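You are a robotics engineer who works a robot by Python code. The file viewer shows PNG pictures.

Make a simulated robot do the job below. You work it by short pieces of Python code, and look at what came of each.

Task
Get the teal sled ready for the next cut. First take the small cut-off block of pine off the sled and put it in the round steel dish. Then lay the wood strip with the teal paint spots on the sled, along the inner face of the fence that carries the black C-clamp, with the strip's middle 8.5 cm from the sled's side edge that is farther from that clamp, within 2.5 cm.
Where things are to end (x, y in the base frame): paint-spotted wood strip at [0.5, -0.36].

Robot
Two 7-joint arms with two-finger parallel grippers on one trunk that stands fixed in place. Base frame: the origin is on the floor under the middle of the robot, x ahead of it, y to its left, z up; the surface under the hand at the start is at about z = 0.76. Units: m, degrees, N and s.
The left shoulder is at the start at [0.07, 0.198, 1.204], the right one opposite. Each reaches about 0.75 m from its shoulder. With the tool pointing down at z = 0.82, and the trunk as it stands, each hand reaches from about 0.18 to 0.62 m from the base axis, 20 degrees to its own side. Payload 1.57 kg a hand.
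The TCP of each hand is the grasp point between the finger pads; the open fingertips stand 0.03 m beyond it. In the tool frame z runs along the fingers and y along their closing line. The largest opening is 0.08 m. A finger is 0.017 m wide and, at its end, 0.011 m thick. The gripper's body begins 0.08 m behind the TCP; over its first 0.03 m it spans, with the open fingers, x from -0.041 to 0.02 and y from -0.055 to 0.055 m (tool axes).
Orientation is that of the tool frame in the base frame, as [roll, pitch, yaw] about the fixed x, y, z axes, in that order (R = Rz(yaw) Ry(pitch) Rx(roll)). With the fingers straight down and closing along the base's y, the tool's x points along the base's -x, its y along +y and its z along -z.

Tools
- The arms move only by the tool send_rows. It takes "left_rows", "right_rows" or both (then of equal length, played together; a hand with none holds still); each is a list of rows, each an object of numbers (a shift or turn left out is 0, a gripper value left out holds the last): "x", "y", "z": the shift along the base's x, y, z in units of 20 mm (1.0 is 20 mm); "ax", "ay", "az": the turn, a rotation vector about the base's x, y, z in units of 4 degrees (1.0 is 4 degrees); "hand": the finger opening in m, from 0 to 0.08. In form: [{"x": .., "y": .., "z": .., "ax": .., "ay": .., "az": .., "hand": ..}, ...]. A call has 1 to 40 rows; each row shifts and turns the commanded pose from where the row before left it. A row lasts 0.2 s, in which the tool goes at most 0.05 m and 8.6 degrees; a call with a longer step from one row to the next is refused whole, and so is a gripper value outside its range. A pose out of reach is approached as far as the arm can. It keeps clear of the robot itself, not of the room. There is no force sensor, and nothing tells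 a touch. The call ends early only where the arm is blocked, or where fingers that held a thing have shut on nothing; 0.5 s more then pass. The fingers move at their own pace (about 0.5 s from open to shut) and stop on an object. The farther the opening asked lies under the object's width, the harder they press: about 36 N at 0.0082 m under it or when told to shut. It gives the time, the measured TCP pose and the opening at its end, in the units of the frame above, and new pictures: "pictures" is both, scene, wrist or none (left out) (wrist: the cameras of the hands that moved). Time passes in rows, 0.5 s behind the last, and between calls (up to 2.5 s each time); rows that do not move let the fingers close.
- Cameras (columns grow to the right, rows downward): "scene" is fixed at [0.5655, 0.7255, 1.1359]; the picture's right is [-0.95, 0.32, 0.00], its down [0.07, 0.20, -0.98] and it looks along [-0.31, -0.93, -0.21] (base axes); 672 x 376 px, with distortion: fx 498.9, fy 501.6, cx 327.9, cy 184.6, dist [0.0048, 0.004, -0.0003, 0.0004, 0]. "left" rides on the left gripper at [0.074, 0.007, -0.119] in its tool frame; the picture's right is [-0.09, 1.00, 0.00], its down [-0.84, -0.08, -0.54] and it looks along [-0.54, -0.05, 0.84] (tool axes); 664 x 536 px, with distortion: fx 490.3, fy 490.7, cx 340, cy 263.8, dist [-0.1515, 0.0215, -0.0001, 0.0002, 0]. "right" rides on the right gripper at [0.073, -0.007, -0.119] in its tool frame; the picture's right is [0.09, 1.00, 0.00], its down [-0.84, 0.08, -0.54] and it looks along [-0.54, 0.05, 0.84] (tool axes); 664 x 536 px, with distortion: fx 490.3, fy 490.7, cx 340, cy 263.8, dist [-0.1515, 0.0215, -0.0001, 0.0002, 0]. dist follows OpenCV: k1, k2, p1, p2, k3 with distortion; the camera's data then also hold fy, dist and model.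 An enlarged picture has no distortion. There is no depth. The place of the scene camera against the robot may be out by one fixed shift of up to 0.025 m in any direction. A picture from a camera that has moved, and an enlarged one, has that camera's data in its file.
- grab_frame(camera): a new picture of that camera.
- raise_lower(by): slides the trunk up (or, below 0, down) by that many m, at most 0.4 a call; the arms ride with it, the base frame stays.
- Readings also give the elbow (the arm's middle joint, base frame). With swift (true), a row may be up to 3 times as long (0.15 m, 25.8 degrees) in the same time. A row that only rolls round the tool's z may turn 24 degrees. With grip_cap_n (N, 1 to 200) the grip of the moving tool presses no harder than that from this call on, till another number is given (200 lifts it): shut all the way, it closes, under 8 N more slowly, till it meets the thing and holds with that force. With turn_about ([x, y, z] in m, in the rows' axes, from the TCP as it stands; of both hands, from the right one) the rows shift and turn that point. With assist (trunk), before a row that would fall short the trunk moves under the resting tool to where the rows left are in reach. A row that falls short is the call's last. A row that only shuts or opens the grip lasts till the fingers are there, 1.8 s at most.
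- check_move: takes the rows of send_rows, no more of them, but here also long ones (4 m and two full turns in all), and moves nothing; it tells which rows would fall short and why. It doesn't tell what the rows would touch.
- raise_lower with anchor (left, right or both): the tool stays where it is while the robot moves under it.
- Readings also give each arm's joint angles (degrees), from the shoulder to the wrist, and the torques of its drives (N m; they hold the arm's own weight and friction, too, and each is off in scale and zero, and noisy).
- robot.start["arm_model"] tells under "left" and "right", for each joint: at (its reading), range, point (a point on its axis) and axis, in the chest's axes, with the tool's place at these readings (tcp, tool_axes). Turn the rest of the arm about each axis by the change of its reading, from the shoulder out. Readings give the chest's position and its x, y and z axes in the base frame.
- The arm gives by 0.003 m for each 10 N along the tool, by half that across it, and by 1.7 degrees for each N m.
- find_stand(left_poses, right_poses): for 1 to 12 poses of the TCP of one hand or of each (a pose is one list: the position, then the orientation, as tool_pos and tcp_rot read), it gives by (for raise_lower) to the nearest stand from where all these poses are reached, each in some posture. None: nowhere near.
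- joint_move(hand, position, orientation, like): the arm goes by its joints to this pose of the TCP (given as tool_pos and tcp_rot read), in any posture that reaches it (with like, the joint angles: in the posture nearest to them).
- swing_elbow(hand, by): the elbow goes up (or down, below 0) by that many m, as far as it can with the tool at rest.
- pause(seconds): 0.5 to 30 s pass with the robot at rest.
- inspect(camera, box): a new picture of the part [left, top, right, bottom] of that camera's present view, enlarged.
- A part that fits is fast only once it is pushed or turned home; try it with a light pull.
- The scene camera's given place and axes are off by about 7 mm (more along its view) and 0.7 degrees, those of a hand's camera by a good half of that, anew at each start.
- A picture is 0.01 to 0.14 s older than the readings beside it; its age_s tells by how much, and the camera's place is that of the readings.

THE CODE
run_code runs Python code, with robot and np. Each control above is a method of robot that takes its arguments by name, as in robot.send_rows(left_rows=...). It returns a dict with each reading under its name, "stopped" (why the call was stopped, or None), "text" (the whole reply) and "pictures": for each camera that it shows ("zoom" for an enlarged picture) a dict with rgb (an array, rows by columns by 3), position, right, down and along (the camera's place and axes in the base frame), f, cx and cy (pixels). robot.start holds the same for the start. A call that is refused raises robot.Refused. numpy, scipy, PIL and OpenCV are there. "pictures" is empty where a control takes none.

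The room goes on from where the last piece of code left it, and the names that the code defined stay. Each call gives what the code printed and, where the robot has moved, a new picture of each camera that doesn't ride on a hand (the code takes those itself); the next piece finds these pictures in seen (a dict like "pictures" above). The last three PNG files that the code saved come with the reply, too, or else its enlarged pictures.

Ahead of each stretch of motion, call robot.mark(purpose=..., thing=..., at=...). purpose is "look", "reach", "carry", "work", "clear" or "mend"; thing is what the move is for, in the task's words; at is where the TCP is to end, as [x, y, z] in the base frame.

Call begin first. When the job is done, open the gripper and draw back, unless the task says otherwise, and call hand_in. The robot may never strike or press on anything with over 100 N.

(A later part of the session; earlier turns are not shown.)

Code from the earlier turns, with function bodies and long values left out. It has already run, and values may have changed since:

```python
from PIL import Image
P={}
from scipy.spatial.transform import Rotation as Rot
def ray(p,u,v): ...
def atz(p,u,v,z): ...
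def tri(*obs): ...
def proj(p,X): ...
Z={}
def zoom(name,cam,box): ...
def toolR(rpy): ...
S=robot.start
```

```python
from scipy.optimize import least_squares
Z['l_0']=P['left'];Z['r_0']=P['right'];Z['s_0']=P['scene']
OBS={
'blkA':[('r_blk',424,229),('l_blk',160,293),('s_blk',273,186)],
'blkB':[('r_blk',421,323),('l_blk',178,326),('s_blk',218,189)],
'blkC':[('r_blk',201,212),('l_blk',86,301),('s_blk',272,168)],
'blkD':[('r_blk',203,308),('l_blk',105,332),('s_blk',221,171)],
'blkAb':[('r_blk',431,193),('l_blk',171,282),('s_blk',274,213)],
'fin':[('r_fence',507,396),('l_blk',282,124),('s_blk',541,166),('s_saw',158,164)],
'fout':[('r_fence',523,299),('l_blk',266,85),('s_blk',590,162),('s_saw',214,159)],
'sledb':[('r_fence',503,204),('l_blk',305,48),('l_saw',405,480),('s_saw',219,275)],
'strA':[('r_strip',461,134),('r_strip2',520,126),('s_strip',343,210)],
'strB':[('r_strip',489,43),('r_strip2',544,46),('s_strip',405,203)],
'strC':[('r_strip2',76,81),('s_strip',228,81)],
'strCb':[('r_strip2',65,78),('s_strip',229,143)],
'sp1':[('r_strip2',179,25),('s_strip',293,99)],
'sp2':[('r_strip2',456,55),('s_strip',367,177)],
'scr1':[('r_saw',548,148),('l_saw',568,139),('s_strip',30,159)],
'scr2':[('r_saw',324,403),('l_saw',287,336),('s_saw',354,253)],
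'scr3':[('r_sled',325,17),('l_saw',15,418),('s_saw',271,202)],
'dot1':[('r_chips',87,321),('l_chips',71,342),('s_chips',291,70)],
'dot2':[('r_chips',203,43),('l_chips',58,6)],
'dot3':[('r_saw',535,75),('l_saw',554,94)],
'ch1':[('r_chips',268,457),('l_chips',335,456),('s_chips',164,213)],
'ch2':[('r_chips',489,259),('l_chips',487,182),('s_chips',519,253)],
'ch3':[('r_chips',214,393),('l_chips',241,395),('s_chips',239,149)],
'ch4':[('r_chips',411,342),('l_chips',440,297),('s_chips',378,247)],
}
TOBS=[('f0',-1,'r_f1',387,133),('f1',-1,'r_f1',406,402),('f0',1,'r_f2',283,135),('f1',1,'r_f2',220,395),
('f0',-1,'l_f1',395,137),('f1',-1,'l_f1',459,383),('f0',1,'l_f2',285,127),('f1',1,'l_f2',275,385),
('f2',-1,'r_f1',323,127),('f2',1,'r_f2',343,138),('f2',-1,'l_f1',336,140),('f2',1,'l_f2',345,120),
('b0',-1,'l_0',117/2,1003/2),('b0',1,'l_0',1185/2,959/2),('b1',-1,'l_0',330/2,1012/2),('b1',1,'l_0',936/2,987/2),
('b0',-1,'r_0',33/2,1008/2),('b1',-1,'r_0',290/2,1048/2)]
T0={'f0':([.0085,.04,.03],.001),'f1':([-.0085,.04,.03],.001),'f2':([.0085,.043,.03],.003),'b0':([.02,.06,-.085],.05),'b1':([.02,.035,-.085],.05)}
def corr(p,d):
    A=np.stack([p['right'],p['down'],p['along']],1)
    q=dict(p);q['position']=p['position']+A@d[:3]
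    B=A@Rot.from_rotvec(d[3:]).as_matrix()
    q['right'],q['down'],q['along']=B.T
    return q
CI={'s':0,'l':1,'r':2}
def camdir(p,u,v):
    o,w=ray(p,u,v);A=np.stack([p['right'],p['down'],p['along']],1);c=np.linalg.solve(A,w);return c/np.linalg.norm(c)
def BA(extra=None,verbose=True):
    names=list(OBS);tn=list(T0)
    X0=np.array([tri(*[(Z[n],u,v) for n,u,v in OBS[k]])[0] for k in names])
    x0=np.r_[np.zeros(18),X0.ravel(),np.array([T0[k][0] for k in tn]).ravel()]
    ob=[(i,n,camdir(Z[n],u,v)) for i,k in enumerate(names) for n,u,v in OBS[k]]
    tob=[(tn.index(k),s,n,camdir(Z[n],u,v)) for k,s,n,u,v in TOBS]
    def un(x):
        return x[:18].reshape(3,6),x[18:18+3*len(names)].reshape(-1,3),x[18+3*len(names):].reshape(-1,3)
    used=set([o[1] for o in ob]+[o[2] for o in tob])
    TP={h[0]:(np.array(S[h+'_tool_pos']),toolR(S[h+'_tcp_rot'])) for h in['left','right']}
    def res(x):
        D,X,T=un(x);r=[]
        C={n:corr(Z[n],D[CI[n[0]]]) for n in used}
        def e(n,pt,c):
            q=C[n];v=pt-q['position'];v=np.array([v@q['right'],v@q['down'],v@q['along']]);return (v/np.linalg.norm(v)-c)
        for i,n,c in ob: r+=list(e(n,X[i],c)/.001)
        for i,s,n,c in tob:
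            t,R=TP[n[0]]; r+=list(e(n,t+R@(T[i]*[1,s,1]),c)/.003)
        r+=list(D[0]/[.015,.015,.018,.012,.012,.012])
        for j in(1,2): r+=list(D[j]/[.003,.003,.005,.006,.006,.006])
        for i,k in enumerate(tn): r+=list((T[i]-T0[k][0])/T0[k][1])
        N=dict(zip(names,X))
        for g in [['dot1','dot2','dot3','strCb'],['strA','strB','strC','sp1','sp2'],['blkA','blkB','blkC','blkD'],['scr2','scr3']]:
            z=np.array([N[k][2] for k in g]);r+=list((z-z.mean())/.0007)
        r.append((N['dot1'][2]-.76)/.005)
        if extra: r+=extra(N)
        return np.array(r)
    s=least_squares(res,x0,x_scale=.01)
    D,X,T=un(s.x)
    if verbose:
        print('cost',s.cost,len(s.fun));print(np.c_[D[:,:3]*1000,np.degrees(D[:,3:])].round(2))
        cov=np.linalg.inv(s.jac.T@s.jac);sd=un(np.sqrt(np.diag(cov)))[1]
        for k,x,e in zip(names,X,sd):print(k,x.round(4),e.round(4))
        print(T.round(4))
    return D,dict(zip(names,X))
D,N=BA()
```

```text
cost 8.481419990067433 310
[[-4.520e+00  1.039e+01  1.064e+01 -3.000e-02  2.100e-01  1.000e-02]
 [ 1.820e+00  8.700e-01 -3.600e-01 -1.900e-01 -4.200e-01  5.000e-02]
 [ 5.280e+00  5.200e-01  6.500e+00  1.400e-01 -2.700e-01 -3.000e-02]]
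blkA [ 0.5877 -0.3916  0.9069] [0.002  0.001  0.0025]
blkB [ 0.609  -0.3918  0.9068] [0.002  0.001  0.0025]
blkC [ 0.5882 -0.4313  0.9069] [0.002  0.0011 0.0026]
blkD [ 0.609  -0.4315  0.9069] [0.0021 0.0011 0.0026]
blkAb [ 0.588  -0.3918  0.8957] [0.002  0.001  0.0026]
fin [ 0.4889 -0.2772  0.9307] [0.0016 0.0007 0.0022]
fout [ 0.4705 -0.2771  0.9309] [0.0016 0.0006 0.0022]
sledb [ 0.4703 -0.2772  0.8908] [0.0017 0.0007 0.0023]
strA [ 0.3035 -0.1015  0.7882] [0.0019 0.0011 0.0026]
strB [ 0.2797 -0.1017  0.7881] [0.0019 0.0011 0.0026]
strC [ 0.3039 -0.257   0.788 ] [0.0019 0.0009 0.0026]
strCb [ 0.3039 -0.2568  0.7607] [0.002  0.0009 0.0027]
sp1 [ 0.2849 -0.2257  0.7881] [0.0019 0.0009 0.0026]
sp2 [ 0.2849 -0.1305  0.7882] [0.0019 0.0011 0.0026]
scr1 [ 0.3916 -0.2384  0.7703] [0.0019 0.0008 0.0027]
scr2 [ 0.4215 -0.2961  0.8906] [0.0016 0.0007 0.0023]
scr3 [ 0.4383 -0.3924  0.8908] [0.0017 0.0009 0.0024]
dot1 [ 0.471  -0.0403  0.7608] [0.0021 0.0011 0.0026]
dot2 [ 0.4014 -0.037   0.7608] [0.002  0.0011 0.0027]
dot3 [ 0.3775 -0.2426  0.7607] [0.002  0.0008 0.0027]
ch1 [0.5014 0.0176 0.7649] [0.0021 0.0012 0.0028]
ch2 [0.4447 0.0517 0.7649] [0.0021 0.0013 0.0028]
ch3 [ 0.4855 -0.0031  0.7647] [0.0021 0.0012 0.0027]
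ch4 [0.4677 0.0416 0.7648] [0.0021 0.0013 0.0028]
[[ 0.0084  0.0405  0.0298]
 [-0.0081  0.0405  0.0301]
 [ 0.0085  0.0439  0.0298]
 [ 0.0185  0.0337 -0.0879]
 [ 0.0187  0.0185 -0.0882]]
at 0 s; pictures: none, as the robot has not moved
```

```python
def C(n): return corr(Z[n],D[CI[n[0]]])
def A(n,u,v,z): return atz(C(n),u,v,z).round(4)
print('stop top corner',tri((C('r_f1'),473,414),(C('s_blk'),464,97)))
print('stop top/fence',A('r_f1',471,307,.931))
print('fence inner top edge',A('r_fence',0,357,.9308),A('r_f1',402,299,.9308),A('r_f1',660,319,.9308),A('r_clamp',311,414,.9308))
print('far fence',tri((C('r_sled'),503,502),(C('s_sled'),31,186)),tri((C('r_sled'),504,467),(C('s_sled'),60,184)),A('r_sled',502,439,.8957))
print('clamp top',tri((C('r_clamp'),358,330),(C('s_saw'),170,5)))
print('clamp screw end',tri((C('r_clamp'),404,80),(C('s_saw'),382,105)))
# dish rim
rimL=[(83,170),(100,65),(130,0),(105,275),(170,348),(275,378),(400,342),(490,255),(548,100),(543,0)]
rimS=[(115,172),(330,70),(547,172),(330,275),(200,92),(470,92),(170,240),(480,245)]
def rs(x):
    r=[]
    for n,L in(('l_dish',rimL),('s_dish',rimS)):
        for u,v in L:
            q=atz(C(n),u,v,x[2]);r.append(np.hypot(*(q[:2]-x[:2]))-x[3])
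    return r
s=least_squares(rs,[.35,.1,.8,.07]);print('rim',s.x.round(4),np.abs(s.fun).max())
flL=[(106,150),(160,285),(260,327),(400,262),(478,80),(150,5)]
q=np.array([A('l_dish',u,v,.763) for u,v in flL])
s=least_squares(lambda x:np.hypot(*(q[:,:2]-x[:2]).T)-x[2],[.35,.1,.05]);print('floor',s.x.round(4),np.abs(s.fun).max())
for a,b in [((250,46),(350,33)),((236,99),(335,80)),((246,149),(342,122)),((232,187),(327,178)),((241,234),(335,216))]:
    print('dowel',A('l_dish',*a,.767),A('l_dish',*b,.767))
print(tri((C('l_dish'),335,217),(C('s_dish'),269,256)))
print(tri((C('l_dish'),350,33),(C('s_dish'),420,231)))
for u,v in [(22,102),(159,100),(108,11)]:
    o,w=ray(C('s_0'),u,v);print('lamp',[(o+w*(y-o[1])/w[1]).round(3) for y in(.3,.2,.1,0)])
```

```text
stop top corner (array([ 0.5075, -0.4382,  0.9325]), [0.0003, 0.0003])
stop top/fence [ 0.4898 -0.4381  0.931 ]
fence inner top edge [ 0.4894 -0.3648  0.9308] [ 0.4895 -0.4488  0.9308] [ 0.4893 -0.4087  0.9308] [ 0.4896 -0.5275  0.9308]
far fence (array([ 0.7121, -0.276 ,  0.9335]), [0.0004, 0.0004]) (array([ 0.6943, -0.2779,  0.9297]), [0.0056, 0.0056]) [ 0.6958 -0.2769  0.8957]
clamp top (array([ 0.4567, -0.5012,  0.9498]), [0.0074, 0.0074])
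clamp screw end (array([ 0.3795, -0.4896,  0.9086]), [0.0003, 0.0003])
rim [0.3681 0.1088 0.8029 0.0749] 0.0012342464006665776
floor [0.3686 0.1115 0.0641] 0.000740674916699241
dowel [0.3418 0.0954 0.767 ] [0.3412 0.1285 0.767 ]
dowel [0.357  0.0915 0.767 ] [0.3546 0.1248 0.767 ]
dowel [0.3726 0.0958 0.767 ] [0.3675 0.1283 0.767 ]
dowel [0.3842 0.0915 0.767 ] [0.3845 0.1247 0.767 ]
dowel [0.3997 0.0955 0.767 ] [0.397  0.1287 0.767 ]
(array([0.3954, 0.1248, 0.7802]), [0.0, 0.0])
(array([0.3408, 0.1247, 0.7799]), [0.0001, 0.0001])
lamp [array([0.66 , 0.3  , 1.106]), array([0.682, 0.2  , 1.102]), array([0.704, 0.1  , 1.098]), array([0.726, 0.   , 1.094])]
lamp [array([0.566, 0.3  , 1.107]), array([0.566, 0.2  , 1.103]), array([0.565, 0.1  , 1.098]), array([0.565, 0.   , 1.094])]
lamp [array([0.597, 0.3  , 1.171]), array([0.604, 0.2  , 1.182]), array([0.611, 0.1  , 1.194]), array([0.619, 0.   , 1.205])]
at 0 s; pictures: none, as the robot has not moved
```

```python
flS=[(155,228),(200,185),(330,155),(450,178),(505,220)]
def rs(x):
    r=[]
    for n,L in(('l_dish',flL),('s_dish',flS)):
        for u,v in L:
            q=atz(C(n),u,v,x[2]);r.append(np.hypot(*(q[:2]-x[:2]))-x[3])
    return r
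s=least_squares(rs,[.35,.1,.77,.06]);print('floor',s.x.round(4),np.abs(s.fun).max())
R0=toolR([180,0,180])
def RR(yaw,tilt): return Rot.from_euler('z',yaw,degrees=True).as_matrix()@Rot.from_euler('y',-tilt,degrees=True).as_matrix()@R0
def rpy(R): return list(Rot.from_matrix(R).as_euler('xyz',degrees=True))
def row(p0,Ra,p1,Rb,hand=None):
    d=(np.array(p1)-p0)/.02;a=np.degrees(Rot.from_matrix(Rb@Ra.T).as_rotvec())/4
    r=dict(zip(['x','y','z','ax','ay','az'],map(float,np.r_[d,a])))
    if hand is not None:r['hand']=float(hand)
    return r
def chain(W): return [row(np.array(a[0]),a[1],b[0],b[1]) for a,b in zip(W,W[1:])]
def tcp(tip,R): return np.array(tip)-.03*R[:,2]
pr=np.array(S['right_tool_pos']);Rr=toolR(S['right_tcp_rot'])
for tilt in(14,18,22):
    Rg=RR(0,tilt);Rd=RR(-90,tilt);Rs=RR(-90,0)
    W=[(pr,Rr),(tcp([.58,-.4115,.96],Rg),Rg),(tcp([.599,-.4115,.90],Rg),Rg),(tcp([.58,-.4,.97],Rg),Rg),
       (tcp([.47,-.2,.96],RR(-45,tilt)),RR(-45,tilt)),(tcp([.368,.07,.85],Rd),Rd),(tcp([.368,.07,.78],Rd),Rd),(tcp([.368,.07,.85],Rd),Rd),
       (tcp([.292,-.18,.84],Rs),Rs),(tcp([.292,-.18,.77],Rs),Rs),(tcp([.292,-.2,.96],Rs),Rs),(tcp([.518,-.358,.96],Rs),Rs),(tcp([.518,-.358,.905],Rs),Rs),(tcp([.55,-.358,.905],Rs),Rs)]
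    print(tilt,robot.check_move(right_rows=chain(W))['text'])
```

```text
floor [0.3677 0.1086 0.7736 0.0628] 0.0005802315376953748
14 right hand would fall short: row 1, 2, 3, 5, 6, 7, 8, 9, 10, 13 (row 1: joint 1, 7 at its end (1 is at the shoulder); short by 0.196 m and 9.0 degrees; another posture of the arm reaches the last pose; with assist the robot looks for a place from which the rows are in reach)
18 right hand would fall short: row 1, 2, 3, 5, 6, 7, 8, 9, 10, 13 (row 1: joint 1, 7 at its end (1 is at the shoulder); short by 0.193 m and 11.0 degrees; another posture of the arm reaches the last pose; with assist the robot looks for a place from which the rows are in reach)
22 right hand would fall short: row 1, 2, 3, 5, 6, 7, 8, 9, 10, 13 (row 1: joint 1, 7 at its end (1 is at the shoulder); short by 0.182 m and 12.0 degrees; another posture of the arm reaches the last pose; with assist the robot looks for a place from which the rows are in reach)
at 0 s; pictures: scene
```

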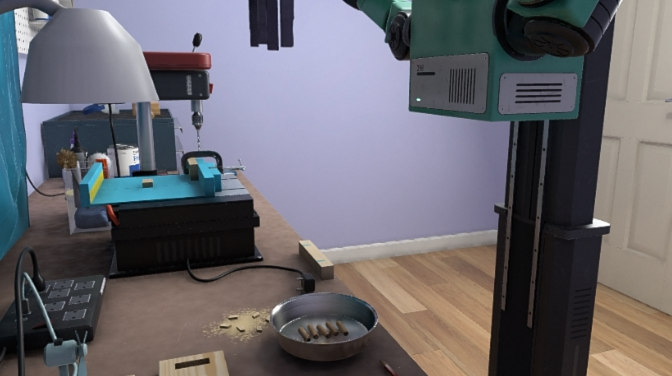

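```python
AM=S['arm_model'];CP=np.array(S['chest position']);CA=np.array(S['chest axes']).T
def fk(h,q,cp=None):
    m=AM[h];R=np.eye(3);t=np.zeros(3);pts=[]
    cp=CP if cp is None else cp
    for i in range(7):
        p=np.array(m['point'][i]);a=np.array(m['axis'][i]);a/=np.linalg.norm(a)
        pts.append(R@p+t)
        Ri=Rot.from_rotvec(a*np.radians(q[i]-m['at'][i])).as_matrix()
        t=t+R@(p-Ri@p);R=R@Ri
    return cp+CA@(R@np.array(m['tcp'])+t),CA@R@np.array(m['tool_axes']).T,cp+np.array(pts)@CA.T
def ik(h,p,R,q0,w=.0003,cp=None):
    lo,hi=np.array(AM[h]['range']).T
    def f(q):
        a,B,_=fk(h,q,cp);return np.r_[(a-p)*10,Rot.from_matrix(B@R.T).as_rotvec()*2,w*(q-q0)]
    s=least_squares(f,np.clip(q0,lo+.01,hi-.01),bounds=(lo,hi),max_nfev=60)
    return s.x,np.linalg.norm(s.fun[:3])/10,np.degrees(np.linalg.norm(s.fun[3:6])/2)
q0=np.array(AM['right']['at'])
print(fk('right',q0))
def RT(swing,tilt,roll): return RR(swing,tilt)@Rot.from_euler('z',-roll,degrees=True).as_matrix()
rng=np.random.default_rng(0)
for roll in(0,-180):
    Rg=RT(0,18,roll)
    for k in range(6):
        q,e,a=ik('right',tcp([.599,-.4115,.9],Rg),Rg,np.array([60,60,0,50,0,60,-160 if roll==0 else 0])+rng.normal(0,35,7))
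        print(roll,q.round(),round(e,4),round(a,1),fk('right',q)[2][3].round(3))
```

```text
(array([ 0.35833762, -0.34142223,  1.22007666]), array([[-1.00000748e+00,  9.78000000e-05,  1.20000000e-03],
       [ 1.04420000e-04,  1.00000130e+00,  3.00000000e-04],
       [-1.19987000e-03,  2.99780000e-04, -1.00000878e+00]]), array([[ 0.06960132, -0.13500078,  1.20448012],
       [ 0.06960154, -0.19980091,  1.20449588],
       [ 0.07077832, -0.26614628,  1.23930727],
       [ 0.09967588, -0.41616302,  1.32884926],
       [ 0.18506652, -0.42721658,  1.3698473 ],
       [ 0.35809962, -0.34149523,  1.43007846],
       [ 0.35817862, -0.34142373,  1.37507802]]))
0 [  88.   58. -104.   57.  -90.   55. -172.] 0.017 9.1 [ 0.226 -0.396  1.193]
0 [  89.   58. -104.   57.  -90.   55. -172.] 0.017 9.1 [ 0.226 -0.396  1.194]
0 [  88.   58. -104.   57.  -90.   55. -172.] 0.017 9.1 [ 0.226 -0.396  1.193]
0 [  82.   19.  147.    2.   20.   66. -172.] 0.0402 28.7 [ 0.296 -0.294  1.15 ]
0 [  88.   58. -104.   57.  -90.   55. -172.] 0.017 9.1 [ 0.226 -0.396  1.193]
0 [ 48.  25.  -6.  59.  25. -89.  -8.] 0.0 0.0 [ 0.257 -0.303  1.072]
-180 [107.  -9. 147.  88. 164.  12. 172.] 0.0532 48.3 [ 0.315 -0.178  1.254]
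-180 [  91.   51. -118.   40.  -63.   56.  -16.] 0.0 0.0 [ 0.247 -0.377  1.195]
-180 [ 53.  12.  16.  53.   1. -90. 160.] 0.0001 0.0 [ 0.279 -0.261  1.08 ]
-180 [ 77.  52. -84.  39. -87.  64. -14.] 0.0 0.0 [ 0.243 -0.378  1.168]
-180 [ 78.  30.  32.   2. 164.  71. -34.] 0.016 4.5 [ 0.279 -0.338  1.186]
-180 [111.  14. 147.  65.  53.  42. -60.] 0.0 0.0 [ 0.301 -0.275  1.267]
at 0 s; pictures: none, as the robot has not moved
```

```python
pl=np.array(S['left_tool_pos']);Rl=toolR(S['left_tcp_rot'])
for tilt in(14,18,22):
  for yd in(.07,.147):
    Rg=RT(0,tilt,-180);Rd=RT(90,tilt,-180);Rs=RT(90,0,-180);Rm=RT(45,tilt,-180)
    W=[(pr,Rr),([.46,-.37,1.12],RT(0,tilt/2,-90)),(tcp([.58,-.4115,.96],Rg),Rg),(tcp([.599,-.4115,.90],Rg),Rg),(tcp([.58,-.4,.97],Rg),Rg),
       (tcp([.47,-.2,.96],Rm),Rm),(tcp([.368,yd,.85],Rd),Rd),(tcp([.368,yd,.779],Rd),Rd),(tcp([.368,yd,.85],Rd),Rd),
       (tcp([.292,-.18,.84],Rs),Rs),(tcp([.292,-.18,.77],Rs),Rs),(tcp([.292,-.2,.96],Rs),Rs),(tcp([.518,-.358,.96],Rs),Rs),(tcp([.518,-.358,.905],Rs),Rs),(tcp([.55,-.358,.905],Rs),Rs)]
    L=[row(pl,Rl,[.38,.22,1.196],Rl)]+[{}]*(len(W)-2)
    print(tilt,yd,robot.check_move(right_rows=chain(W),left_rows=L)['text'])
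    if tilt==18:
        q=q0
        for p,R in W[1:]:
            q,e,a=ik('right',np.array(p),R,q);J=fk('right',q)[2];print('  ',q.round(),round(e,4),round(a,1),J[3].round(3),J[5].round(3))
```

```text
14 0.07 right hand would fall short: row 3, 6, 7, 8, 9, 10, 14 (row 3: joint 1, 2 at its end (1 is at the shoulder); short by 0.022 m and 0.0 degrees; another posture of the arm reaches the last pose; with assist the robot looks for a place from which the rows are in reach)
14 0.147 right hand would fall short: row 3, 6, 7, 8, 9, 10, 14 (row 3: joint 1, 2 at its end (1 is at the shoulder); short by 0.022 m and 0.0 degrees; another posture of the arm reaches the last pose; with assist the robot looks for a place from which the rows are in reach)
18 0.07 right hand would fall short: row 6, 7, 8, 9, 10, 14 (row 6: joint 1, 2 at its end (1 is at the shoulder); short by 0.115 m and 17.0 degrees; another posture of the arm reaches the last pose; with assist the robot looks for a place from which the rows are in reach)
   [-19. 124.  13.  82. -57.  77. -90.] 0.0 0.0 [ 0.142 -0.404  1.331] [ 0.427 -0.37   1.327]
   [-56. 135.  11.  58. -30.  48. -20.] 0.0 0.0 [ 0.235 -0.373  1.282] [ 0.506 -0.412  1.188]
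   [-66. 147.  -6.  57.   5.  38. -37.] 0.0028 0.6 [ 0.271 -0.338  1.264] [ 0.52  -0.41   1.129]
   [-50. 147.  -9.  66.  -5.  42. -31.] 0.0 0.0 [ 0.246 -0.34   1.316] [ 0.506 -0.4    1.198]
   [-33. 145.   1. 106. -25.  31. -46.] 0.0 0.0 [ 0.204 -0.341  1.363] [ 0.418 -0.253  1.188]
   [-66. 147.  40. 113. -65.  24. -36.] 0.0745 10.2 [ 0.279 -0.321  1.274] [ 0.341 -0.095  1.108]
   [-66. 147.  29. 114. -52.  13. -53.] 0.1178 11.8 [ 0.278 -0.325  1.27 ] [ 0.336 -0.125  1.071]
   [-66. 147.  40. 113. -65.  24. -36.] 0.0745 10.2 [ 0.279 -0.321  1.274] [ 0.341 -0.095  1.108]
   [-50. 147.  14. 124. -82.  32. -27.] 0.0 0.0 [ 0.25  -0.33   1.321] [ 0.292 -0.18   1.08 ]
   [-66. 147.  18. 116. -94.  28. -19.] 0.0088 1.2 [ 0.276 -0.329  1.267] [ 0.291 -0.189  1.018]
   [-18. 123.  10. 133. -72.  61. -43.] 0.0 0.0 [ 0.14  -0.406  1.33 ] [ 0.292 -0.2    1.2  ]
   [-58. 136.  24.  60. -47.  70. -96.] 0.0001 0.0 [ 0.242 -0.366  1.282] [ 0.518 -0.358  1.2  ]
   [-66. 137.  24.  58. -45.  63. -97.] 0.0 0.0 [ 0.253 -0.363  1.258] [ 0.518 -0.358  1.145]
   [ -66.  147.    8.   53.  -23.   59. -106.] 0.0063 1.7 [ 0.274 -0.333  1.266] [ 0.538 -0.357  1.147]
18 0.147 right hand would fall short: row 6, 7, 8, 9, 10, 14 (row 6: joint 1, 2 at its end (1 is at the shoulder); short by 0.189 m and 23.0 degrees; another posture of the arm reaches the last pose; with assist the robot looks for a place from which the rows are in reach)
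   [-19. 124.  13.  82. -57.  77. -90.] 0.0 0.0 [ 0.142 -0.404  1.331] [ 0.427 -0.37   1.327]
   [-56. 135.  11.  58. -30.  48. -20.] 0.0 0.0 [ 0.235 -0.373  1.282] [ 0.506 -0.412  1.188]
   [-66. 147.  -6.  57.   5.  38. -37.] 0.0028 0.6 [ 0.271 -0.338  1.264] [ 0.52  -0.41   1.129]
   [-50. 147.  -9.  66.  -5.  42. -31.] 0.0 0.0 [ 0.246 -0.34   1.316] [ 0.506 -0.4    1.198]
   [-33. 145.   1. 106. -25.  31. -46.] 0.0 0.0 [ 0.204 -0.341  1.363] [ 0.418 -0.253  1.188]
   [-66. 147.  44. 115. -63.  21. -35.] 0.1275 15.9 [ 0.279 -0.32   1.276] [ 0.333 -0.083  1.122]
   [-66. 147.  33. 116. -50.  12. -53.] 0.1685 16.5 [ 0.278 -0.323  1.272] [ 0.331 -0.108  1.088]
   [-66. 147.  44. 115. -63.  21. -35.] 0.1275 15.9 [ 0.279 -0.32   1.276] [ 0.333 -0.083  1.122]
   [-50. 147.  14. 124. -82.  32. -27.] 0.0 0.0 [ 0.25  -0.33   1.321] [ 0.292 -0.18   1.08 ]
   [-66. 147.  18. 116. -94.  28. -19.] 0.0088 1.2 [ 0.276 -0.329  1.267] [ 0.291 -0.189  1.018]
   [-18. 123.  10. 133. -72.  61. -43.] 0.0 0.0 [ 0.14  -0.406  1.33 ] [ 0.292 -0.2    1.2  ]
   [-58. 136.  24.  60. -47.  70. -96.] 0.0001 0.0 [ 0.242 -0.366  1.282] [ 0.518 -0.358  1.2  ]
   [-66. 137.  24.  58. -45.  63. -97.] 0.0 0.0 [ 0.253 -0.363  1.258] [ 0.518 -0.358  1.145]
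   [ -66.  147.    8.   53.  -23.   59. -106.] 0.0063 1.7 [ 0.274 -0.333  1.266] [ 0.538 -0.357  1.147]
22 0.07 right hand would fall short: row 6, 7, 8, 9, 10, 14 (row 6: joint 1, 2 at its end (1 is at the shoulder); short by 0.103 m and 15.0 degrees; another posture of the arm reaches the last pose; with assist the robot looks for a place from which the rows are in reach)
22 0.147 right hand would fall short: row 6, 7, 8, 9, 10, 14 (row 6: joint 1, 2 at its end (1 is at the shoulder); short by 0.175 m and 21.0 degrees; another posture of the arm reaches the last pose; with assist the robot looks for a place from which the rows are in reach)
at 0 s; pictures: scene
```

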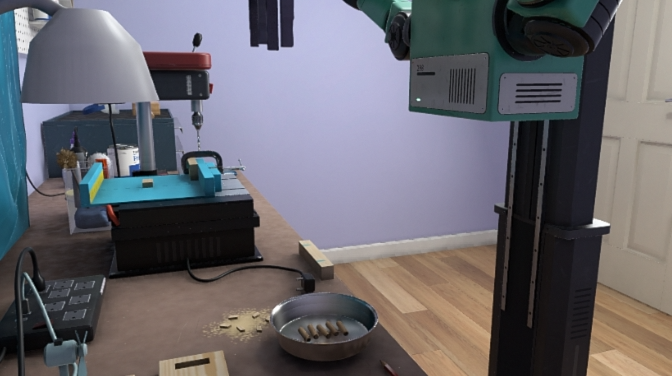

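```python
print('drill col',A('r_0',35,240,.79),[ (lambda o,w:(o+w*(y-o[1])/w[1]).round(3))(*ray(C('s_0'),146,150)) for y in(-.6,-.7,-.8,-.9)])
print('drill head front',[ (lambda o,w:(o+w*(y-o[1])/w[1]).round(3))(*ray(C('s_0'),212,55)) for y in(-.7,-.8)],'table',A('r_0',30,190,.9))
tilt=20
Rg=RT(0,tilt,-180);Rd=RT(90,tilt,-180);Rs=RT(90,0,-180);Rm=RT(45,tilt,-180)
ppre=tcp([.578,-.4115,.985],Rg)
def sim(W,q,n=6,show=True):
    for (pa,Ra),(pb,Rb) in zip(W,W[1:]):
        rv=Rot.from_matrix(Rb@Ra.T).as_rotvec()
        for s in np.linspace(0,1,n+1)[1:]:
            q,e,a=ik('right',np.array(pa)*(1-s)+np.array(pb)*s,Rot.from_rotvec(rv*s).as_matrix()@Ra,q)
        J=fk('right',q)[2]
        if show:print('    ',q.round(),round(e,4),round(a,1),J[3].round(3),J[5].round(3))
    return q
for g in([30,70,-30,55,-110,70,-20],[60,70,-70,55,-80,65,-15],[85,60,-100,55,-65,60,-15]):
    q,e,a=ik('right',ppre,Rg,np.array(g,float));print(q.round(),e,a)
    for s in np.linspace(0,1,6):
        p,R,J=fk('right',q0+(q-q0)*s);print('  ',p.round(3),R[:,2].round(2),J[3].round(3),J[5].round(3))
    yd=.147
    W=[(ppre,Rg),(tcp([.599,-.4115,.90],Rg),Rg),(tcp([.58,-.4,.97],Rg),Rg),
       (tcp([.47,-.2,.96],Rm),Rm),(tcp([.368,yd,.85],Rd),Rd),(tcp([.368,yd,.779],Rd),Rd),(tcp([.368,yd,.85],Rd),Rd),
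       (tcp([.292,-.18,.84],Rs),Rs),(tcp([.292,-.18,.77],Rs),Rs),(tcp([.292,-.2,.96],Rs),Rs),(tcp([.518,-.358,.96],Rs),Rs),(tcp([.518,-.358,.905],Rs),Rs),(tcp([.55,-.358,.905],Rs),Rs)]
    sim(W,q,4)
```

```text
drill col [ 0.6367 -0.7293  0.79  ] [array([ 0.602, -0.6  ,  0.948]), array([ 0.605, -0.7  ,  0.935]), array([ 0.607, -0.8  ,  0.921]), array([ 0.61 , -0.9  ,  0.908])]
drill head front [array([ 0.419, -0.7  ,  1.183]), array([ 0.409, -0.8  ,  1.187])] table [ 0.507  -0.6423  0.9   ]
[  59.   55.  -32.   58. -119.   86.  -10.] 1.0843743458211333e-05 0.004701791009464532
   [ 0.358 -0.341  1.22 ] [ 0.  0. -1.] [ 0.1   -0.416  1.329] [ 0.358 -0.341  1.43 ]
   [ 0.379 -0.42   1.192] [ 0.17  0.06 -0.98] [ 0.084 -0.44   1.278] [ 0.344 -0.432  1.399]
   [ 0.405 -0.47   1.14 ] [ 0.26  0.09 -0.96] [ 0.091 -0.449  1.225] [ 0.35  -0.489  1.342]
   [ 0.446 -0.483  1.08 ] [ 0.3   0.1  -0.95] [ 0.12  -0.445  1.18 ] [ 0.383 -0.504  1.279]
   [ 0.503 -0.459  1.032] [ 0.32  0.08 -0.95] [ 0.165 -0.426  1.151] [ 0.436 -0.476  1.231]
   [ 0.568 -0.412  1.013] [ 0.34  0.   -0.94] [ 0.217 -0.395  1.145] [ 0.496 -0.412  1.21 ]
     [  56.   47.  -33.   45. -121.   74.  -15.] 0.0 0.0 [ 0.232 -0.373  1.121] [ 0.517 -0.412  1.126]
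     [  57.   54.  -33.   59. -119.   84.   -8.] 0.0 0.0 [ 0.216 -0.393  1.138] [ 0.498 -0.4    1.196]
     [  42.   60.  -34.  101. -104.   86.  -18.] 0.0 0.0 [ 0.178 -0.409  1.117] [ 0.412 -0.258  1.186]
     [  48.    6.  -64.   81. -126.   81.  -29.] 0.0 0.0 [ 0.263 -0.201  1.044] [0.368 0.065 1.076]
     [  42.    5.  -67.   71. -129.   71.  -35.] 0.0 0.0 [ 0.247 -0.195  1.026] [0.368 0.065 1.005]
     [  48.    6.  -64.   81. -126.   81.  -29.] 0.0 0.0 [ 0.263 -0.201  1.044] [0.368 0.065 1.076]
     [  38.   69.  -61.  125. -115.   83.  -37.] 0.0 0.0 [ 0.149 -0.425  1.125] [ 0.292 -0.18   1.08 ]
     [  33.   64.  -66.  116. -124.   75.  -39.] 0.0 0.0 [ 0.15  -0.414  1.1  ] [ 0.292 -0.18   1.01 ]
     [ 50.  78. -49. 132. -95.  96. -39.] 0.0 0.0 [ 0.137 -0.44   1.171] [ 0.292 -0.2    1.2  ]
     [  69.   52.  -53.   57. -112.  100.  -91.] 0.0 0.0 [ 0.235 -0.384  1.16 ] [ 0.518 -0.358  1.2  ]
     [  63.   51.  -54.   55. -112.   93.  -92.] 0.0 0.0 [ 0.232 -0.381  1.142] [ 0.518 -0.358  1.145]
     [  70.   42.  -55.   39. -116.   91.  -98.] 0.0 0.0 [ 0.263 -0.351  1.15 ] [ 0.55  -0.358  1.145]
[ 79.  62. -71.  56. -97.  75.  -7.] 5.326261236854743e-06 0.0032511084232814103
   [ 0.358 -0.341  1.22 ] [ 0.  0. -1.] [ 0.1   -0.416  1.329] [ 0.358 -0.341  1.43 ]
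   [ 0.376 -0.419  1.184] [ 0.15  0.11 -0.98] [ 0.079 -0.439  1.282] [ 0.344 -0.442  1.391]
   [ 0.403 -0.462  1.124] [ 0.24  0.17 -0.95] [ 0.085 -0.449  1.232] [ 0.352 -0.499  1.324]
   [ 0.447 -0.465  1.061] [ 0.28  0.19 -0.94] [ 0.115 -0.447  1.193] [ 0.388 -0.506  1.258]
   [ 0.505 -0.44   1.019] [ 0.3   0.14 -0.94] [ 0.161 -0.432  1.177] [ 0.443 -0.47   1.217]
   [ 0.568 -0.412  1.013] [ 0.34  0.   -0.94] [ 0.21  -0.407  1.187] [ 0.496 -0.412  1.211]
     [ 71.  53. -72.  43. -95.  64. -13.] 0.0 0.0 [ 0.233 -0.385  1.157] [ 0.517 -0.412  1.126]
     [ 77.  61. -71.  58. -98.  73.  -5.] 0.0 0.0 [ 0.211 -0.406  1.182] [ 0.498 -0.4    1.196]
     [ 72.  70. -72. 100. -91.  72. -16.] 0.0 0.0 [ 0.179 -0.425  1.177] [ 0.412 -0.258  1.186]
     [  66.    9.  -86.   79. -106.   67.  -22.] 0.0 0.0 [ 0.299 -0.212  1.103] [0.368 0.065 1.076]
     [  59.    7.  -89.   69. -109.   59.  -28.] 0.0 0.0 [ 0.285 -0.201  1.074] [0.368 0.065 1.005]
     [  66.    9.  -86.   79. -106.   67.  -22.] 0.0 0.0 [ 0.299 -0.212  1.103] [0.368 0.065 1.076]
     [  69.   71.  -94.  125. -110.   75.  -33.] 0.0 0.0 [ 0.171 -0.426  1.164] [ 0.292 -0.18   1.08 ]
     [  62.   64.  -99.  115. -117.   66.  -32.] 0.0 0.0 [ 0.185 -0.413  1.139] [ 0.292 -0.18   1.01 ]
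     [ 82.  81. -83. 132. -91.  90. -39.] 0.0 0.0 [ 0.138 -0.442  1.198] [ 0.292 -0.2    1.2  ]
     [ 85.  56. -83.  56. -94.  91. -89.] 0.0 0.0 [ 0.233 -0.39   1.195] [ 0.518 -0.358  1.2  ]
     [ 79.  55. -84.  55. -94.  84. -90.] 0.0 0.0 [ 0.234 -0.387  1.176] [ 0.518 -0.358  1.145]
     [ 80.  45. -84.  38. -94.  84. -97.] 0.0 0.0 [ 0.265 -0.355  1.175] [ 0.55  -0.358  1.145]
[  98.   62. -103.   56.  -81.   68.   -7.] 6.240632965486777e-06 0.0027342486562006722
   [ 0.358 -0.341  1.22 ] [ 0.  0. -1.] [ 0.1   -0.416  1.329] [ 0.358 -0.341  1.43 ]
   [ 0.374 -0.418  1.176] [ 0.15  0.16 -0.98] [ 0.074 -0.44   1.28 ] [ 0.343 -0.452  1.381]
   [ 0.404 -0.451  1.105] [ 0.24  0.27 -0.93] [ 0.082 -0.45   1.228] [ 0.354 -0.506  1.302]
   [ 0.453 -0.439  1.039] [ 0.27  0.3  -0.92] [ 0.118 -0.446  1.194] [ 0.397 -0.502  1.232]
   [ 0.51  -0.413  1.003] [ 0.28  0.22 -0.94] [ 0.166 -0.431  1.19 ] [ 0.452 -0.459  1.199]
   [ 0.568 -0.412  1.013] [ 0.34  0.   -0.94] [ 0.209 -0.408  1.218] [ 0.496 -0.412  1.211]
     [  85.   54. -103.   44.  -75.   57.  -13.] 0.0 0.0 [ 0.237 -0.386  1.184] [ 0.517 -0.412  1.126]
     [  96.   62. -103.   58.  -82.   65.   -5.] 0.0 0.0 [ 0.212 -0.407  1.214] [ 0.498 -0.4    1.196]
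     [  97.   70. -103.  100.  -83.   64.  -17.] 0.0 0.0 [ 0.18  -0.425  1.212] [ 0.412 -0.258  1.186]
     [  80.    8. -104.   78.  -90.   54.  -20.] 0.0 0.0 [ 0.316 -0.206  1.154] [0.368 0.065 1.076]
     [  71.    4. -108.   69.  -92.   48.  -25.] 0.0 0.0 [ 0.305 -0.191  1.116] [0.368 0.065 1.005]
     [  80.    8. -104.   78.  -90.   54.  -20.] 0.0 0.0 [ 0.316 -0.206  1.154] [0.368 0.065 1.076]
     [  96.   67. -123.  125. -105.   66.  -30.] 0.0 0.0 [ 0.191 -0.42   1.201] [ 0.292 -0.18   1.08 ]
     [  86.   59. -125.  115. -111.   56.  -26.] 0.0 0.0 [ 0.217 -0.401  1.177] [ 0.292 -0.18   1.01 ]
     [ 110.   80. -112.  132.  -89.   86.  -39.] 0.0 0.0 [ 0.138 -0.441  1.219] [ 0.292 -0.2    1.2  ]
     [ 101.   55. -110.   57.  -78.   84.  -90.] 0.0 0.0 [ 0.234 -0.389  1.226] [ 0.518 -0.358  1.2  ]
     [  94.   54. -111.   55.  -77.   77.  -91.] 0.0 0.0 [ 0.239 -0.386  1.206] [ 0.518 -0.358  1.145]
     [  90.   44. -110.   39.  -74.   78.  -97.] 0.0 0.0 [ 0.268 -0.354  1.197] [ 0.55  -0.358  1.145]
at 0 s; pictures: none, as the robot has not moved
```

```python
pg=tcp([.5995,-.4115,.90],Rg)
robot.mark(purpose='reach',thing='small cut-off block of pine',at=[float(v) for v in pg])
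r=robot.joint_move(hand='right',position=[float(v) for v in ppre],orientation=[float(v) for v in rpy(Rg)],like=[62,56,-38,58,-115,84,-10])
print(r['text']);last=r
def shot(name,cam,scale=2):
    r=robot.grab_frame(camera=cam);p=r['pictures'][cam];Z[name]=p
    im=Image.fromarray(p['rgb']);im.resize((im.width*scale,im.height*scale),Image.LANCZOS).save(name+'.png');return r
shot('r_1','right')
print(proj(C('r_1'),np.array([N[k] for k in['blkA','blkB','blkC','blkD','fin']]))*2)
```

```text
t: 3.9
left_tool_pos: [0.388, -0.0428, 1.1961]
left_tcp_rot: [179.9, -0.1, 180.0]
left_gripper_width: 0.08
left_joint angles: [120.9, 13.1, -82.3, 93.1, 121.5, -101.7, 85.4]
left_joint torques: [9.41, 2.69, 5.33, -2.35, -0.69, 0.05, -0.05]
left_elbow: [0.2818, 0.2282, 1.3356]
right_tool_pos: [0.5682, -0.4122, 1.0135]
right_tcp_rot: [179.9, -19.9, 0.0]
right_gripper_width: 0.08
right_joint angles: [62.1, 57.2, -38.7, 58.4, -114.4, 84.4, -8.8]
right_joint torques: [9.56, 5.33, 7.35, 3.38, 0.91, -0.24, -0.04]
right_elbow: [0.2144, -0.3994, 1.1491]
trunk travel left (down, up): [-0.778, 0.162]
chest position: [0.0037, -0.0013, 1.2047]
chest axes: [[1.0, 0.0, -0.0027], [0.0, 1.0, 0.0014], [0.0027, -0.0014, 1.0]]
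[[572.97062682 326.34502826]
 [580.46375081 236.30549403]
 [737.96957612 338.47028519]
 [747.12785631 250.8948484 ]
 [ 83.24949607 706.00903141]]
at 4 s; pictures: scene, r_1.png
```

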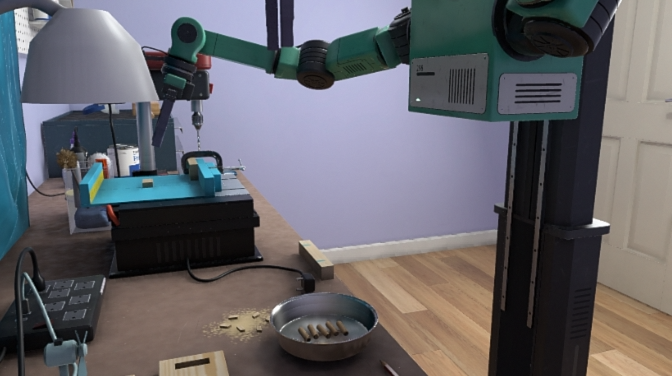

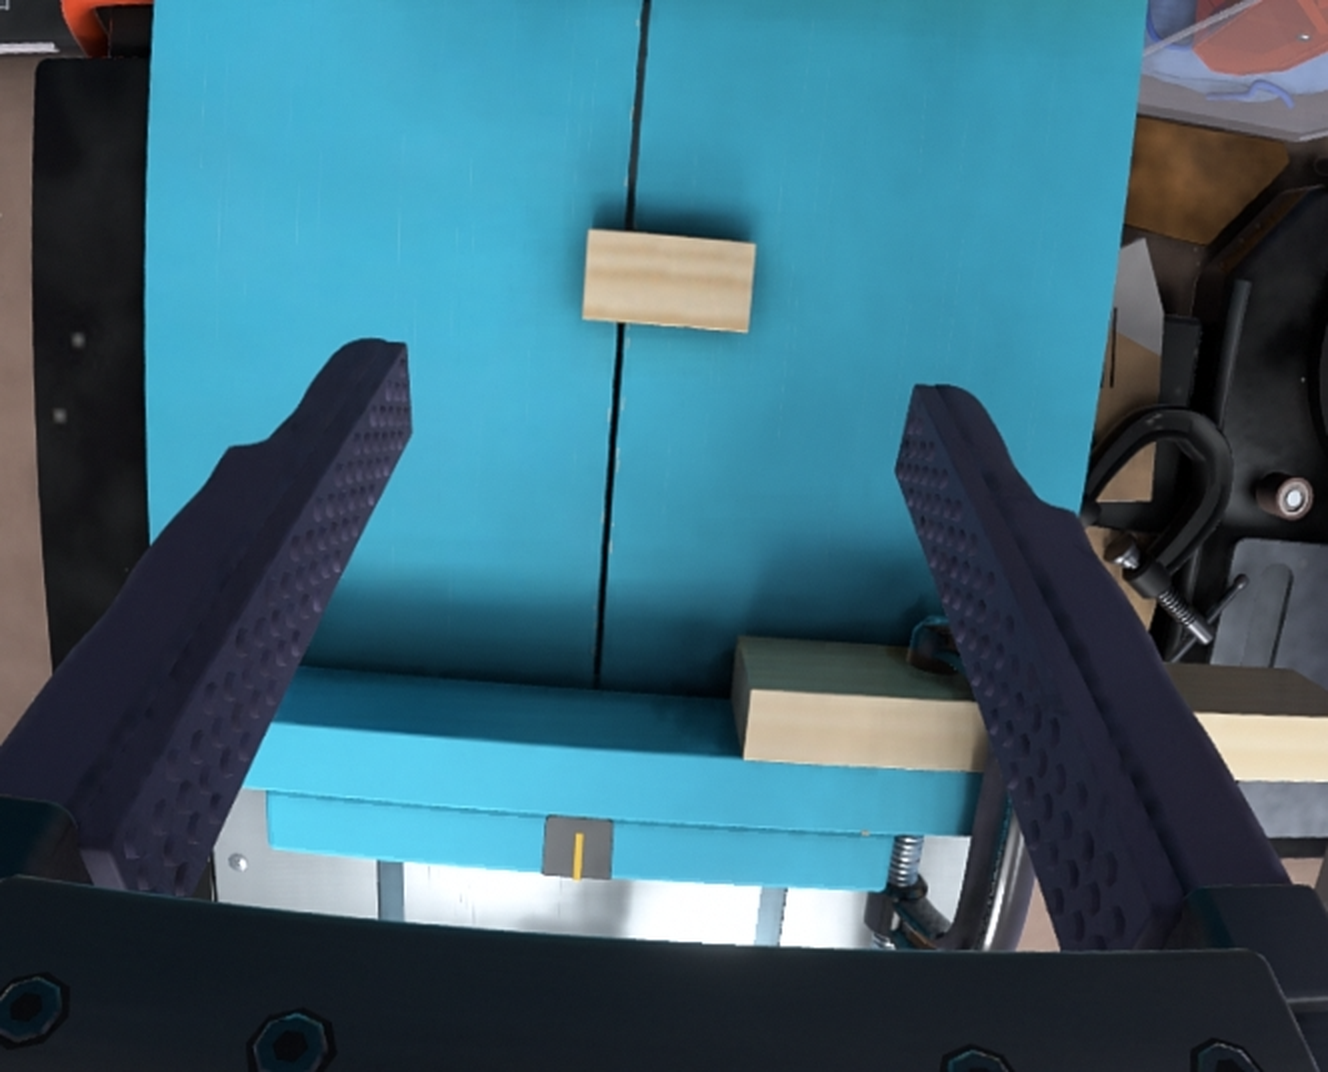

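```python
for k,(u,v) in {'blkA':(583,319),'blkB':(588,229),'blkC':(748,332),'blkD':(755,243),'scr2':(238,862)}.items(): OBS[k].append(('r_1',u/2-.25,v/2-.25))
OBS['stop']=[('r_f1',473,414),('s_blk',464,97),('r_1',750/2-.25,689/2-.25)]
OBS['stopb']=[('s_blk',467,180),('s_saw',76,178),('r_1',738/2-.25,635/2-.25)]
D,N=BA()
print(proj(C('r_1'),np.array([N[k] for k in['blkA','blkB','blkC','blkD','scr2','stop']]))*2)
print(A('r_1',150,333,N['stopb'][2]),A('r_1',299,345,N['stopb'][2]))
```

```text
cost 11.512607699054275 343
[[-6.59 13.    7.19  0.03  0.29  0.07]
 [ 1.82  0.95  0.11 -0.27 -0.43  0.09]
 [ 5.49  0.67  6.86  0.12 -0.42  0.02]]
blkA [ 0.5894 -0.3932  0.9052] [0.0004 0.0002 0.0021]
blkB [ 0.6106 -0.393   0.9054] [0.0005 0.0003 0.0022]
blkC [ 0.5897 -0.4331  0.9054] [0.0005 0.0003 0.0022]
blkD [ 0.6108 -0.4329  0.9054] [0.0005 0.0003 0.0022]
blkAb [ 0.5894 -0.3931  0.8943] [0.0007 0.0006 0.0022]
fin [ 0.4901 -0.278   0.9294] [0.0005 0.0004 0.0019]
fout [ 0.4716 -0.2779  0.9296] [0.0005 0.0004 0.0019]
sledb [ 0.4715 -0.278   0.8894] [0.0006 0.0005 0.0019]
strA [ 0.3046 -0.1015  0.786 ] [0.0011 0.001  0.002 ]
strB [ 0.2808 -0.1017  0.7859] [0.0011 0.001  0.002 ]
strC [ 0.3047 -0.2575  0.7859] [0.001  0.0008 0.002 ]
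strCb [ 0.3047 -0.2573  0.7585] [0.001  0.0009 0.002 ]
sp1 [ 0.2857 -0.226   0.786 ] [0.001  0.0009 0.002 ]
sp2 [ 0.2859 -0.1306  0.786 ] [0.0011 0.001  0.002 ]
scr1 [ 0.3927 -0.2391  0.7683] [0.0008 0.0007 0.0021]
scr2 [ 0.4223 -0.2968  0.8896] [0.0005 0.0004 0.0019]
scr3 [ 0.4392 -0.3933  0.8895] [0.0006 0.0005 0.002 ]
dot1 [ 0.4727 -0.0405  0.7585] [0.001  0.0009 0.002 ]
dot2 [ 0.4029 -0.0371  0.7585] [0.0011 0.0009 0.0021]
dot3 [ 0.3786 -0.2433  0.7585] [0.0009 0.0007 0.002 ]
ch1 [0.5034 0.0176 0.7624] [0.0011 0.001  0.0022]
ch2 [0.4465 0.052  0.7623] [0.0011 0.0011 0.0021]
ch3 [ 0.4874 -0.0031  0.7622] [0.0011 0.001  0.0021]
ch4 [0.4696 0.0418 0.7623] [0.0011 0.0011 0.0021]
stop [ 0.5087 -0.4395  0.9314] [0.0004 0.0003 0.0019]
stopb [ 0.5091 -0.4397  0.8941] [0.0005 0.0004 0.0022]
[[ 0.0081  0.0404  0.0297]
 [-0.0084  0.0405  0.03  ]
 [ 0.0082  0.0438  0.0297]
 [ 0.0186  0.0334 -0.088 ]
 [ 0.0188  0.0184 -0.0882]]
[[582.20346246 318.5378522 ]
 [587.73522033 228.69000048]
 [747.14627944 331.37444827]
 [754.6896755  242.78128035]
 [237.32456977 860.95037591]
 [749.43704006 688.46048138]]
[ 0.4898 -0.3203  0.8941] [ 0.4901 -0.4031  0.8941]
at 4 s; pictures: none, as the robot has not moved
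```

```python
from scipy.interpolate import PchipInterpolator
CMD={h:(np.array(last[h+'_tool_pos']),toolR(last[h+'_tcp_rot'])) for h in['left','right']}
def path(h,W,v=.04,w=7.,nmin=3,n=None):
    """smooth path from the commanded pose through W=[(p,R),..]; gives the list of poses"""
    W=[CMD[h]]+[(np.array(p,float),R) for p,R in W];Ra=W[0][1]
    Y=np.array([np.r_[p,Rot.from_matrix(R@Ra.T).as_rotvec()] for p,R in W])
    cost=lambda Y:np.maximum(np.linalg.norm(np.diff(Y[:,:3],axis=0),axis=1)/v,np.degrees(np.linalg.norm(np.diff(Y[:,3:],axis=0),axis=1))/w)+1e-9
    s=np.r_[0,np.cumsum(cost(Y))];f=PchipInterpolator(s,Y)
    ss=np.linspace(0,s[-1],600);L=np.r_[0,np.cumsum(cost(f(ss)))]
    def prof(n):
        k=np.arange(n);return np.minimum(1,np.minimum((k+.8)/3,(n-k-.3)/3.5))
    if n is None:
        n=nmin
        while prof(n).sum()<L[-1]:n+=1
    u=np.r_[0,np.cumsum(prof(n))];u=u/u[-1]*L[-1]
    return [(y[:3],Rot.from_rotvec(y[3:]).as_matrix()@Ra) for y in f(np.interp(u,L,ss))]
def brief(r):
    print('stopped',r['stopped'])
    for k in['t','right_tool_pos','right_tcp_rot','right_gripper_width','right_joint angles','right_joint torques','right_elbow','left_tool_pos','chest position']:print(k,r[k])
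    print('tip',(np.array(r['right_tool_pos'])+.03*toolR(r['right_tcp_rot'])[:,2]).round(4),'cmd tcp',CMD['right'][0].round(4))
def go(PR,PL=None,hand=None,pre=[],post=[],**kw):
    global last
    rows=chain(PR)
    if hand is not None:
        for i,hv in hand: rows[i]['hand']=hv
    rows=pre+rows+post
    a=dict(right_rows=rows)
    if PL is not None:
        l=chain(PL);a['left_rows']=l+[{}]*(len(rows)-len(l))
    c=robot.check_move(**a)['text'];print(c)
    if 'short' in c and 'would fall short' in c: raise RuntimeError('not sent')
    r=robot.send_rows(**a,**kw);last=r
    CMD['right']=PR[-1]
    if PL is not None:CMD['left']=PL[-1]
    brief(r);return r
F=lambda p:[round(float(v),4) for v in p]
pg=tcp([.6005,-.4131,.8987],Rg)
PL=path('left',[([.38,.22,1.196],CMD['left'][1])],v=.045)
PR=path('right',[(tcp([.596,-.4131,.93],Rg),Rg),(pg,Rg)],n=len(PL)-1)
robot.mark(purpose='reach',thing='small cut-off block of pine',at=F(pg))
go(PR,PL,hand=[(0,.058)])
shot('r_2','right');zoom('s_2','scene',[120,160,180,195]);
```

```text
every row is in reach
stopped None
t 6.8
right_tool_pos [0.5901, -0.4134, 0.9273]
right_tcp_rot [-179.9, -20.0, 0.0]
right_gripper_width 0.0579
right_joint angles [57.6, 49.6, -40.3, 45.4, -116.0, 72.0, -14.5]
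right_joint torques [10.67, 6.87, 6.38, 3.8, 0.96, -0.25, -0.06]
right_elbow [0.2323, -0.378, 1.129]
left_tool_pos [0.3789, 0.2213, 1.1965]
chest position [0.0036, -0.0006, 1.203]
tip [ 0.6004 -0.4133  0.8991] cmd tcp [ 0.5902 -0.4131  0.9269]
s_2 (378, 672, 3) {'position': array([0.5655, 0.7255, 1.1359]), 'right': array([-0.9487,  0.3163,  0.    ]), 'down': array([ 0.0657,  0.197 , -0.9782]), 'along': array([-0.3094, -0.928 , -0.2076]), 'f': 5410.2, 'cx': 2264.7, 'cy': 264.9, 'age_s': 0.092}
at 7 s; pictures: scene, r_2.png, s_2.png
```

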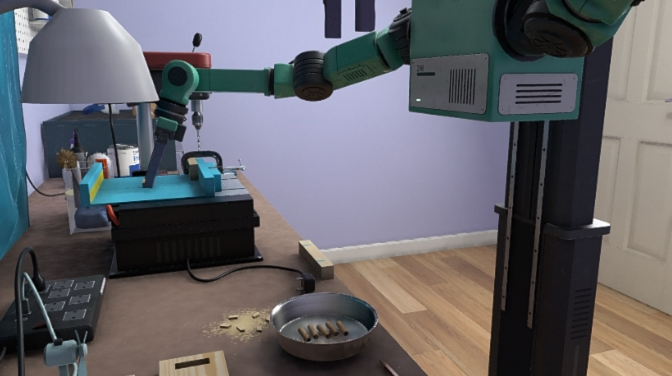

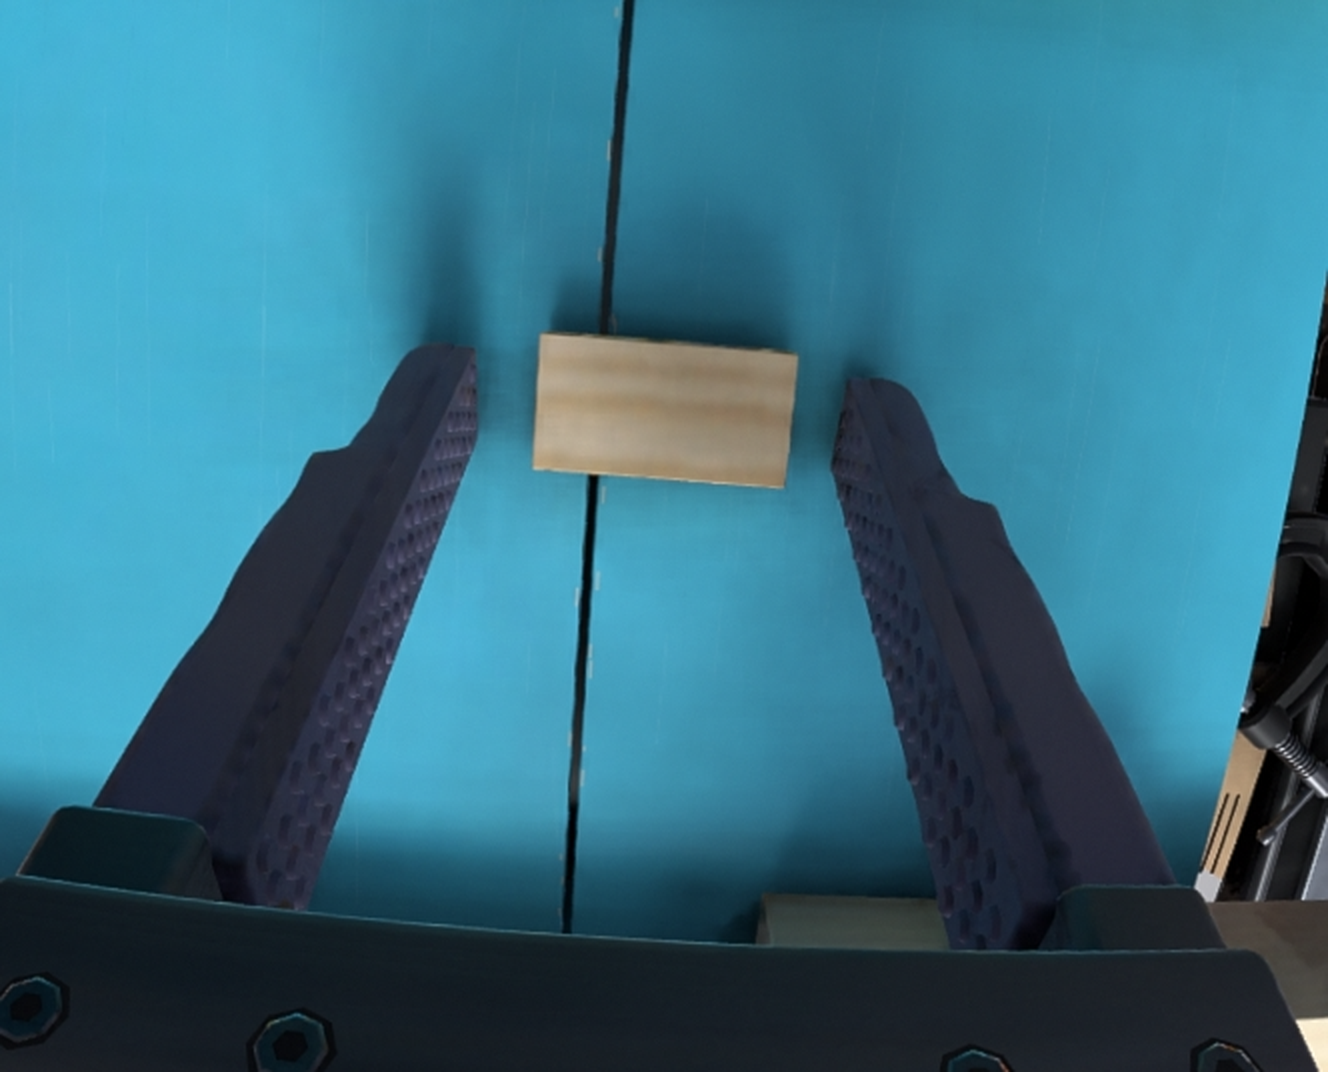

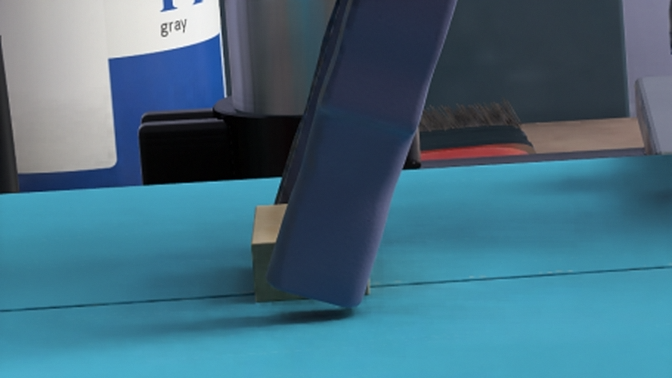

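```python
r=robot.send_rows(right_rows=[{'hand':0.0}],grip_cap_n=16);last=r;brief(r)
shot('r_3','right');zoom('s_3','scene',[120,160,180,195]);
```

```text
stopped None
t 8.6
right_tool_pos [0.5899, -0.4137, 0.9275]
right_tcp_rot [-179.9, -20.0, 0.1]
right_gripper_width 0.0392
right_joint angles [57.6, 49.6, -40.3, 45.3, -115.9, 72.0, -14.6]
right_joint torques [10.83, 6.32, 6.58, 3.31, 0.97, -0.2, -0.09]
right_elbow [0.2323, -0.378, 1.129]
left_tool_pos [0.3788, 0.2212, 1.1965]
chest position [0.0035, -0.0006, 1.203]
tip [ 0.6002 -0.4136  0.8993] cmd tcp [ 0.5902 -0.4131  0.9269]
s_3 (378, 672, 3) {'position': array([0.5655, 0.7255, 1.1359]), 'right': array([-0.9487,  0.3163,  0.    ]), 'down': array([ 0.0657,  0.197 , -0.9782]), 'along': array([-0.3094, -0.928 , -0.2076]), 'f': 5410.2, 'cx': 2264.7, 'cy': 264.9, 'age_s': 0.085}
at 9 s; pictures: scene, r_3.png, s_3.png
```

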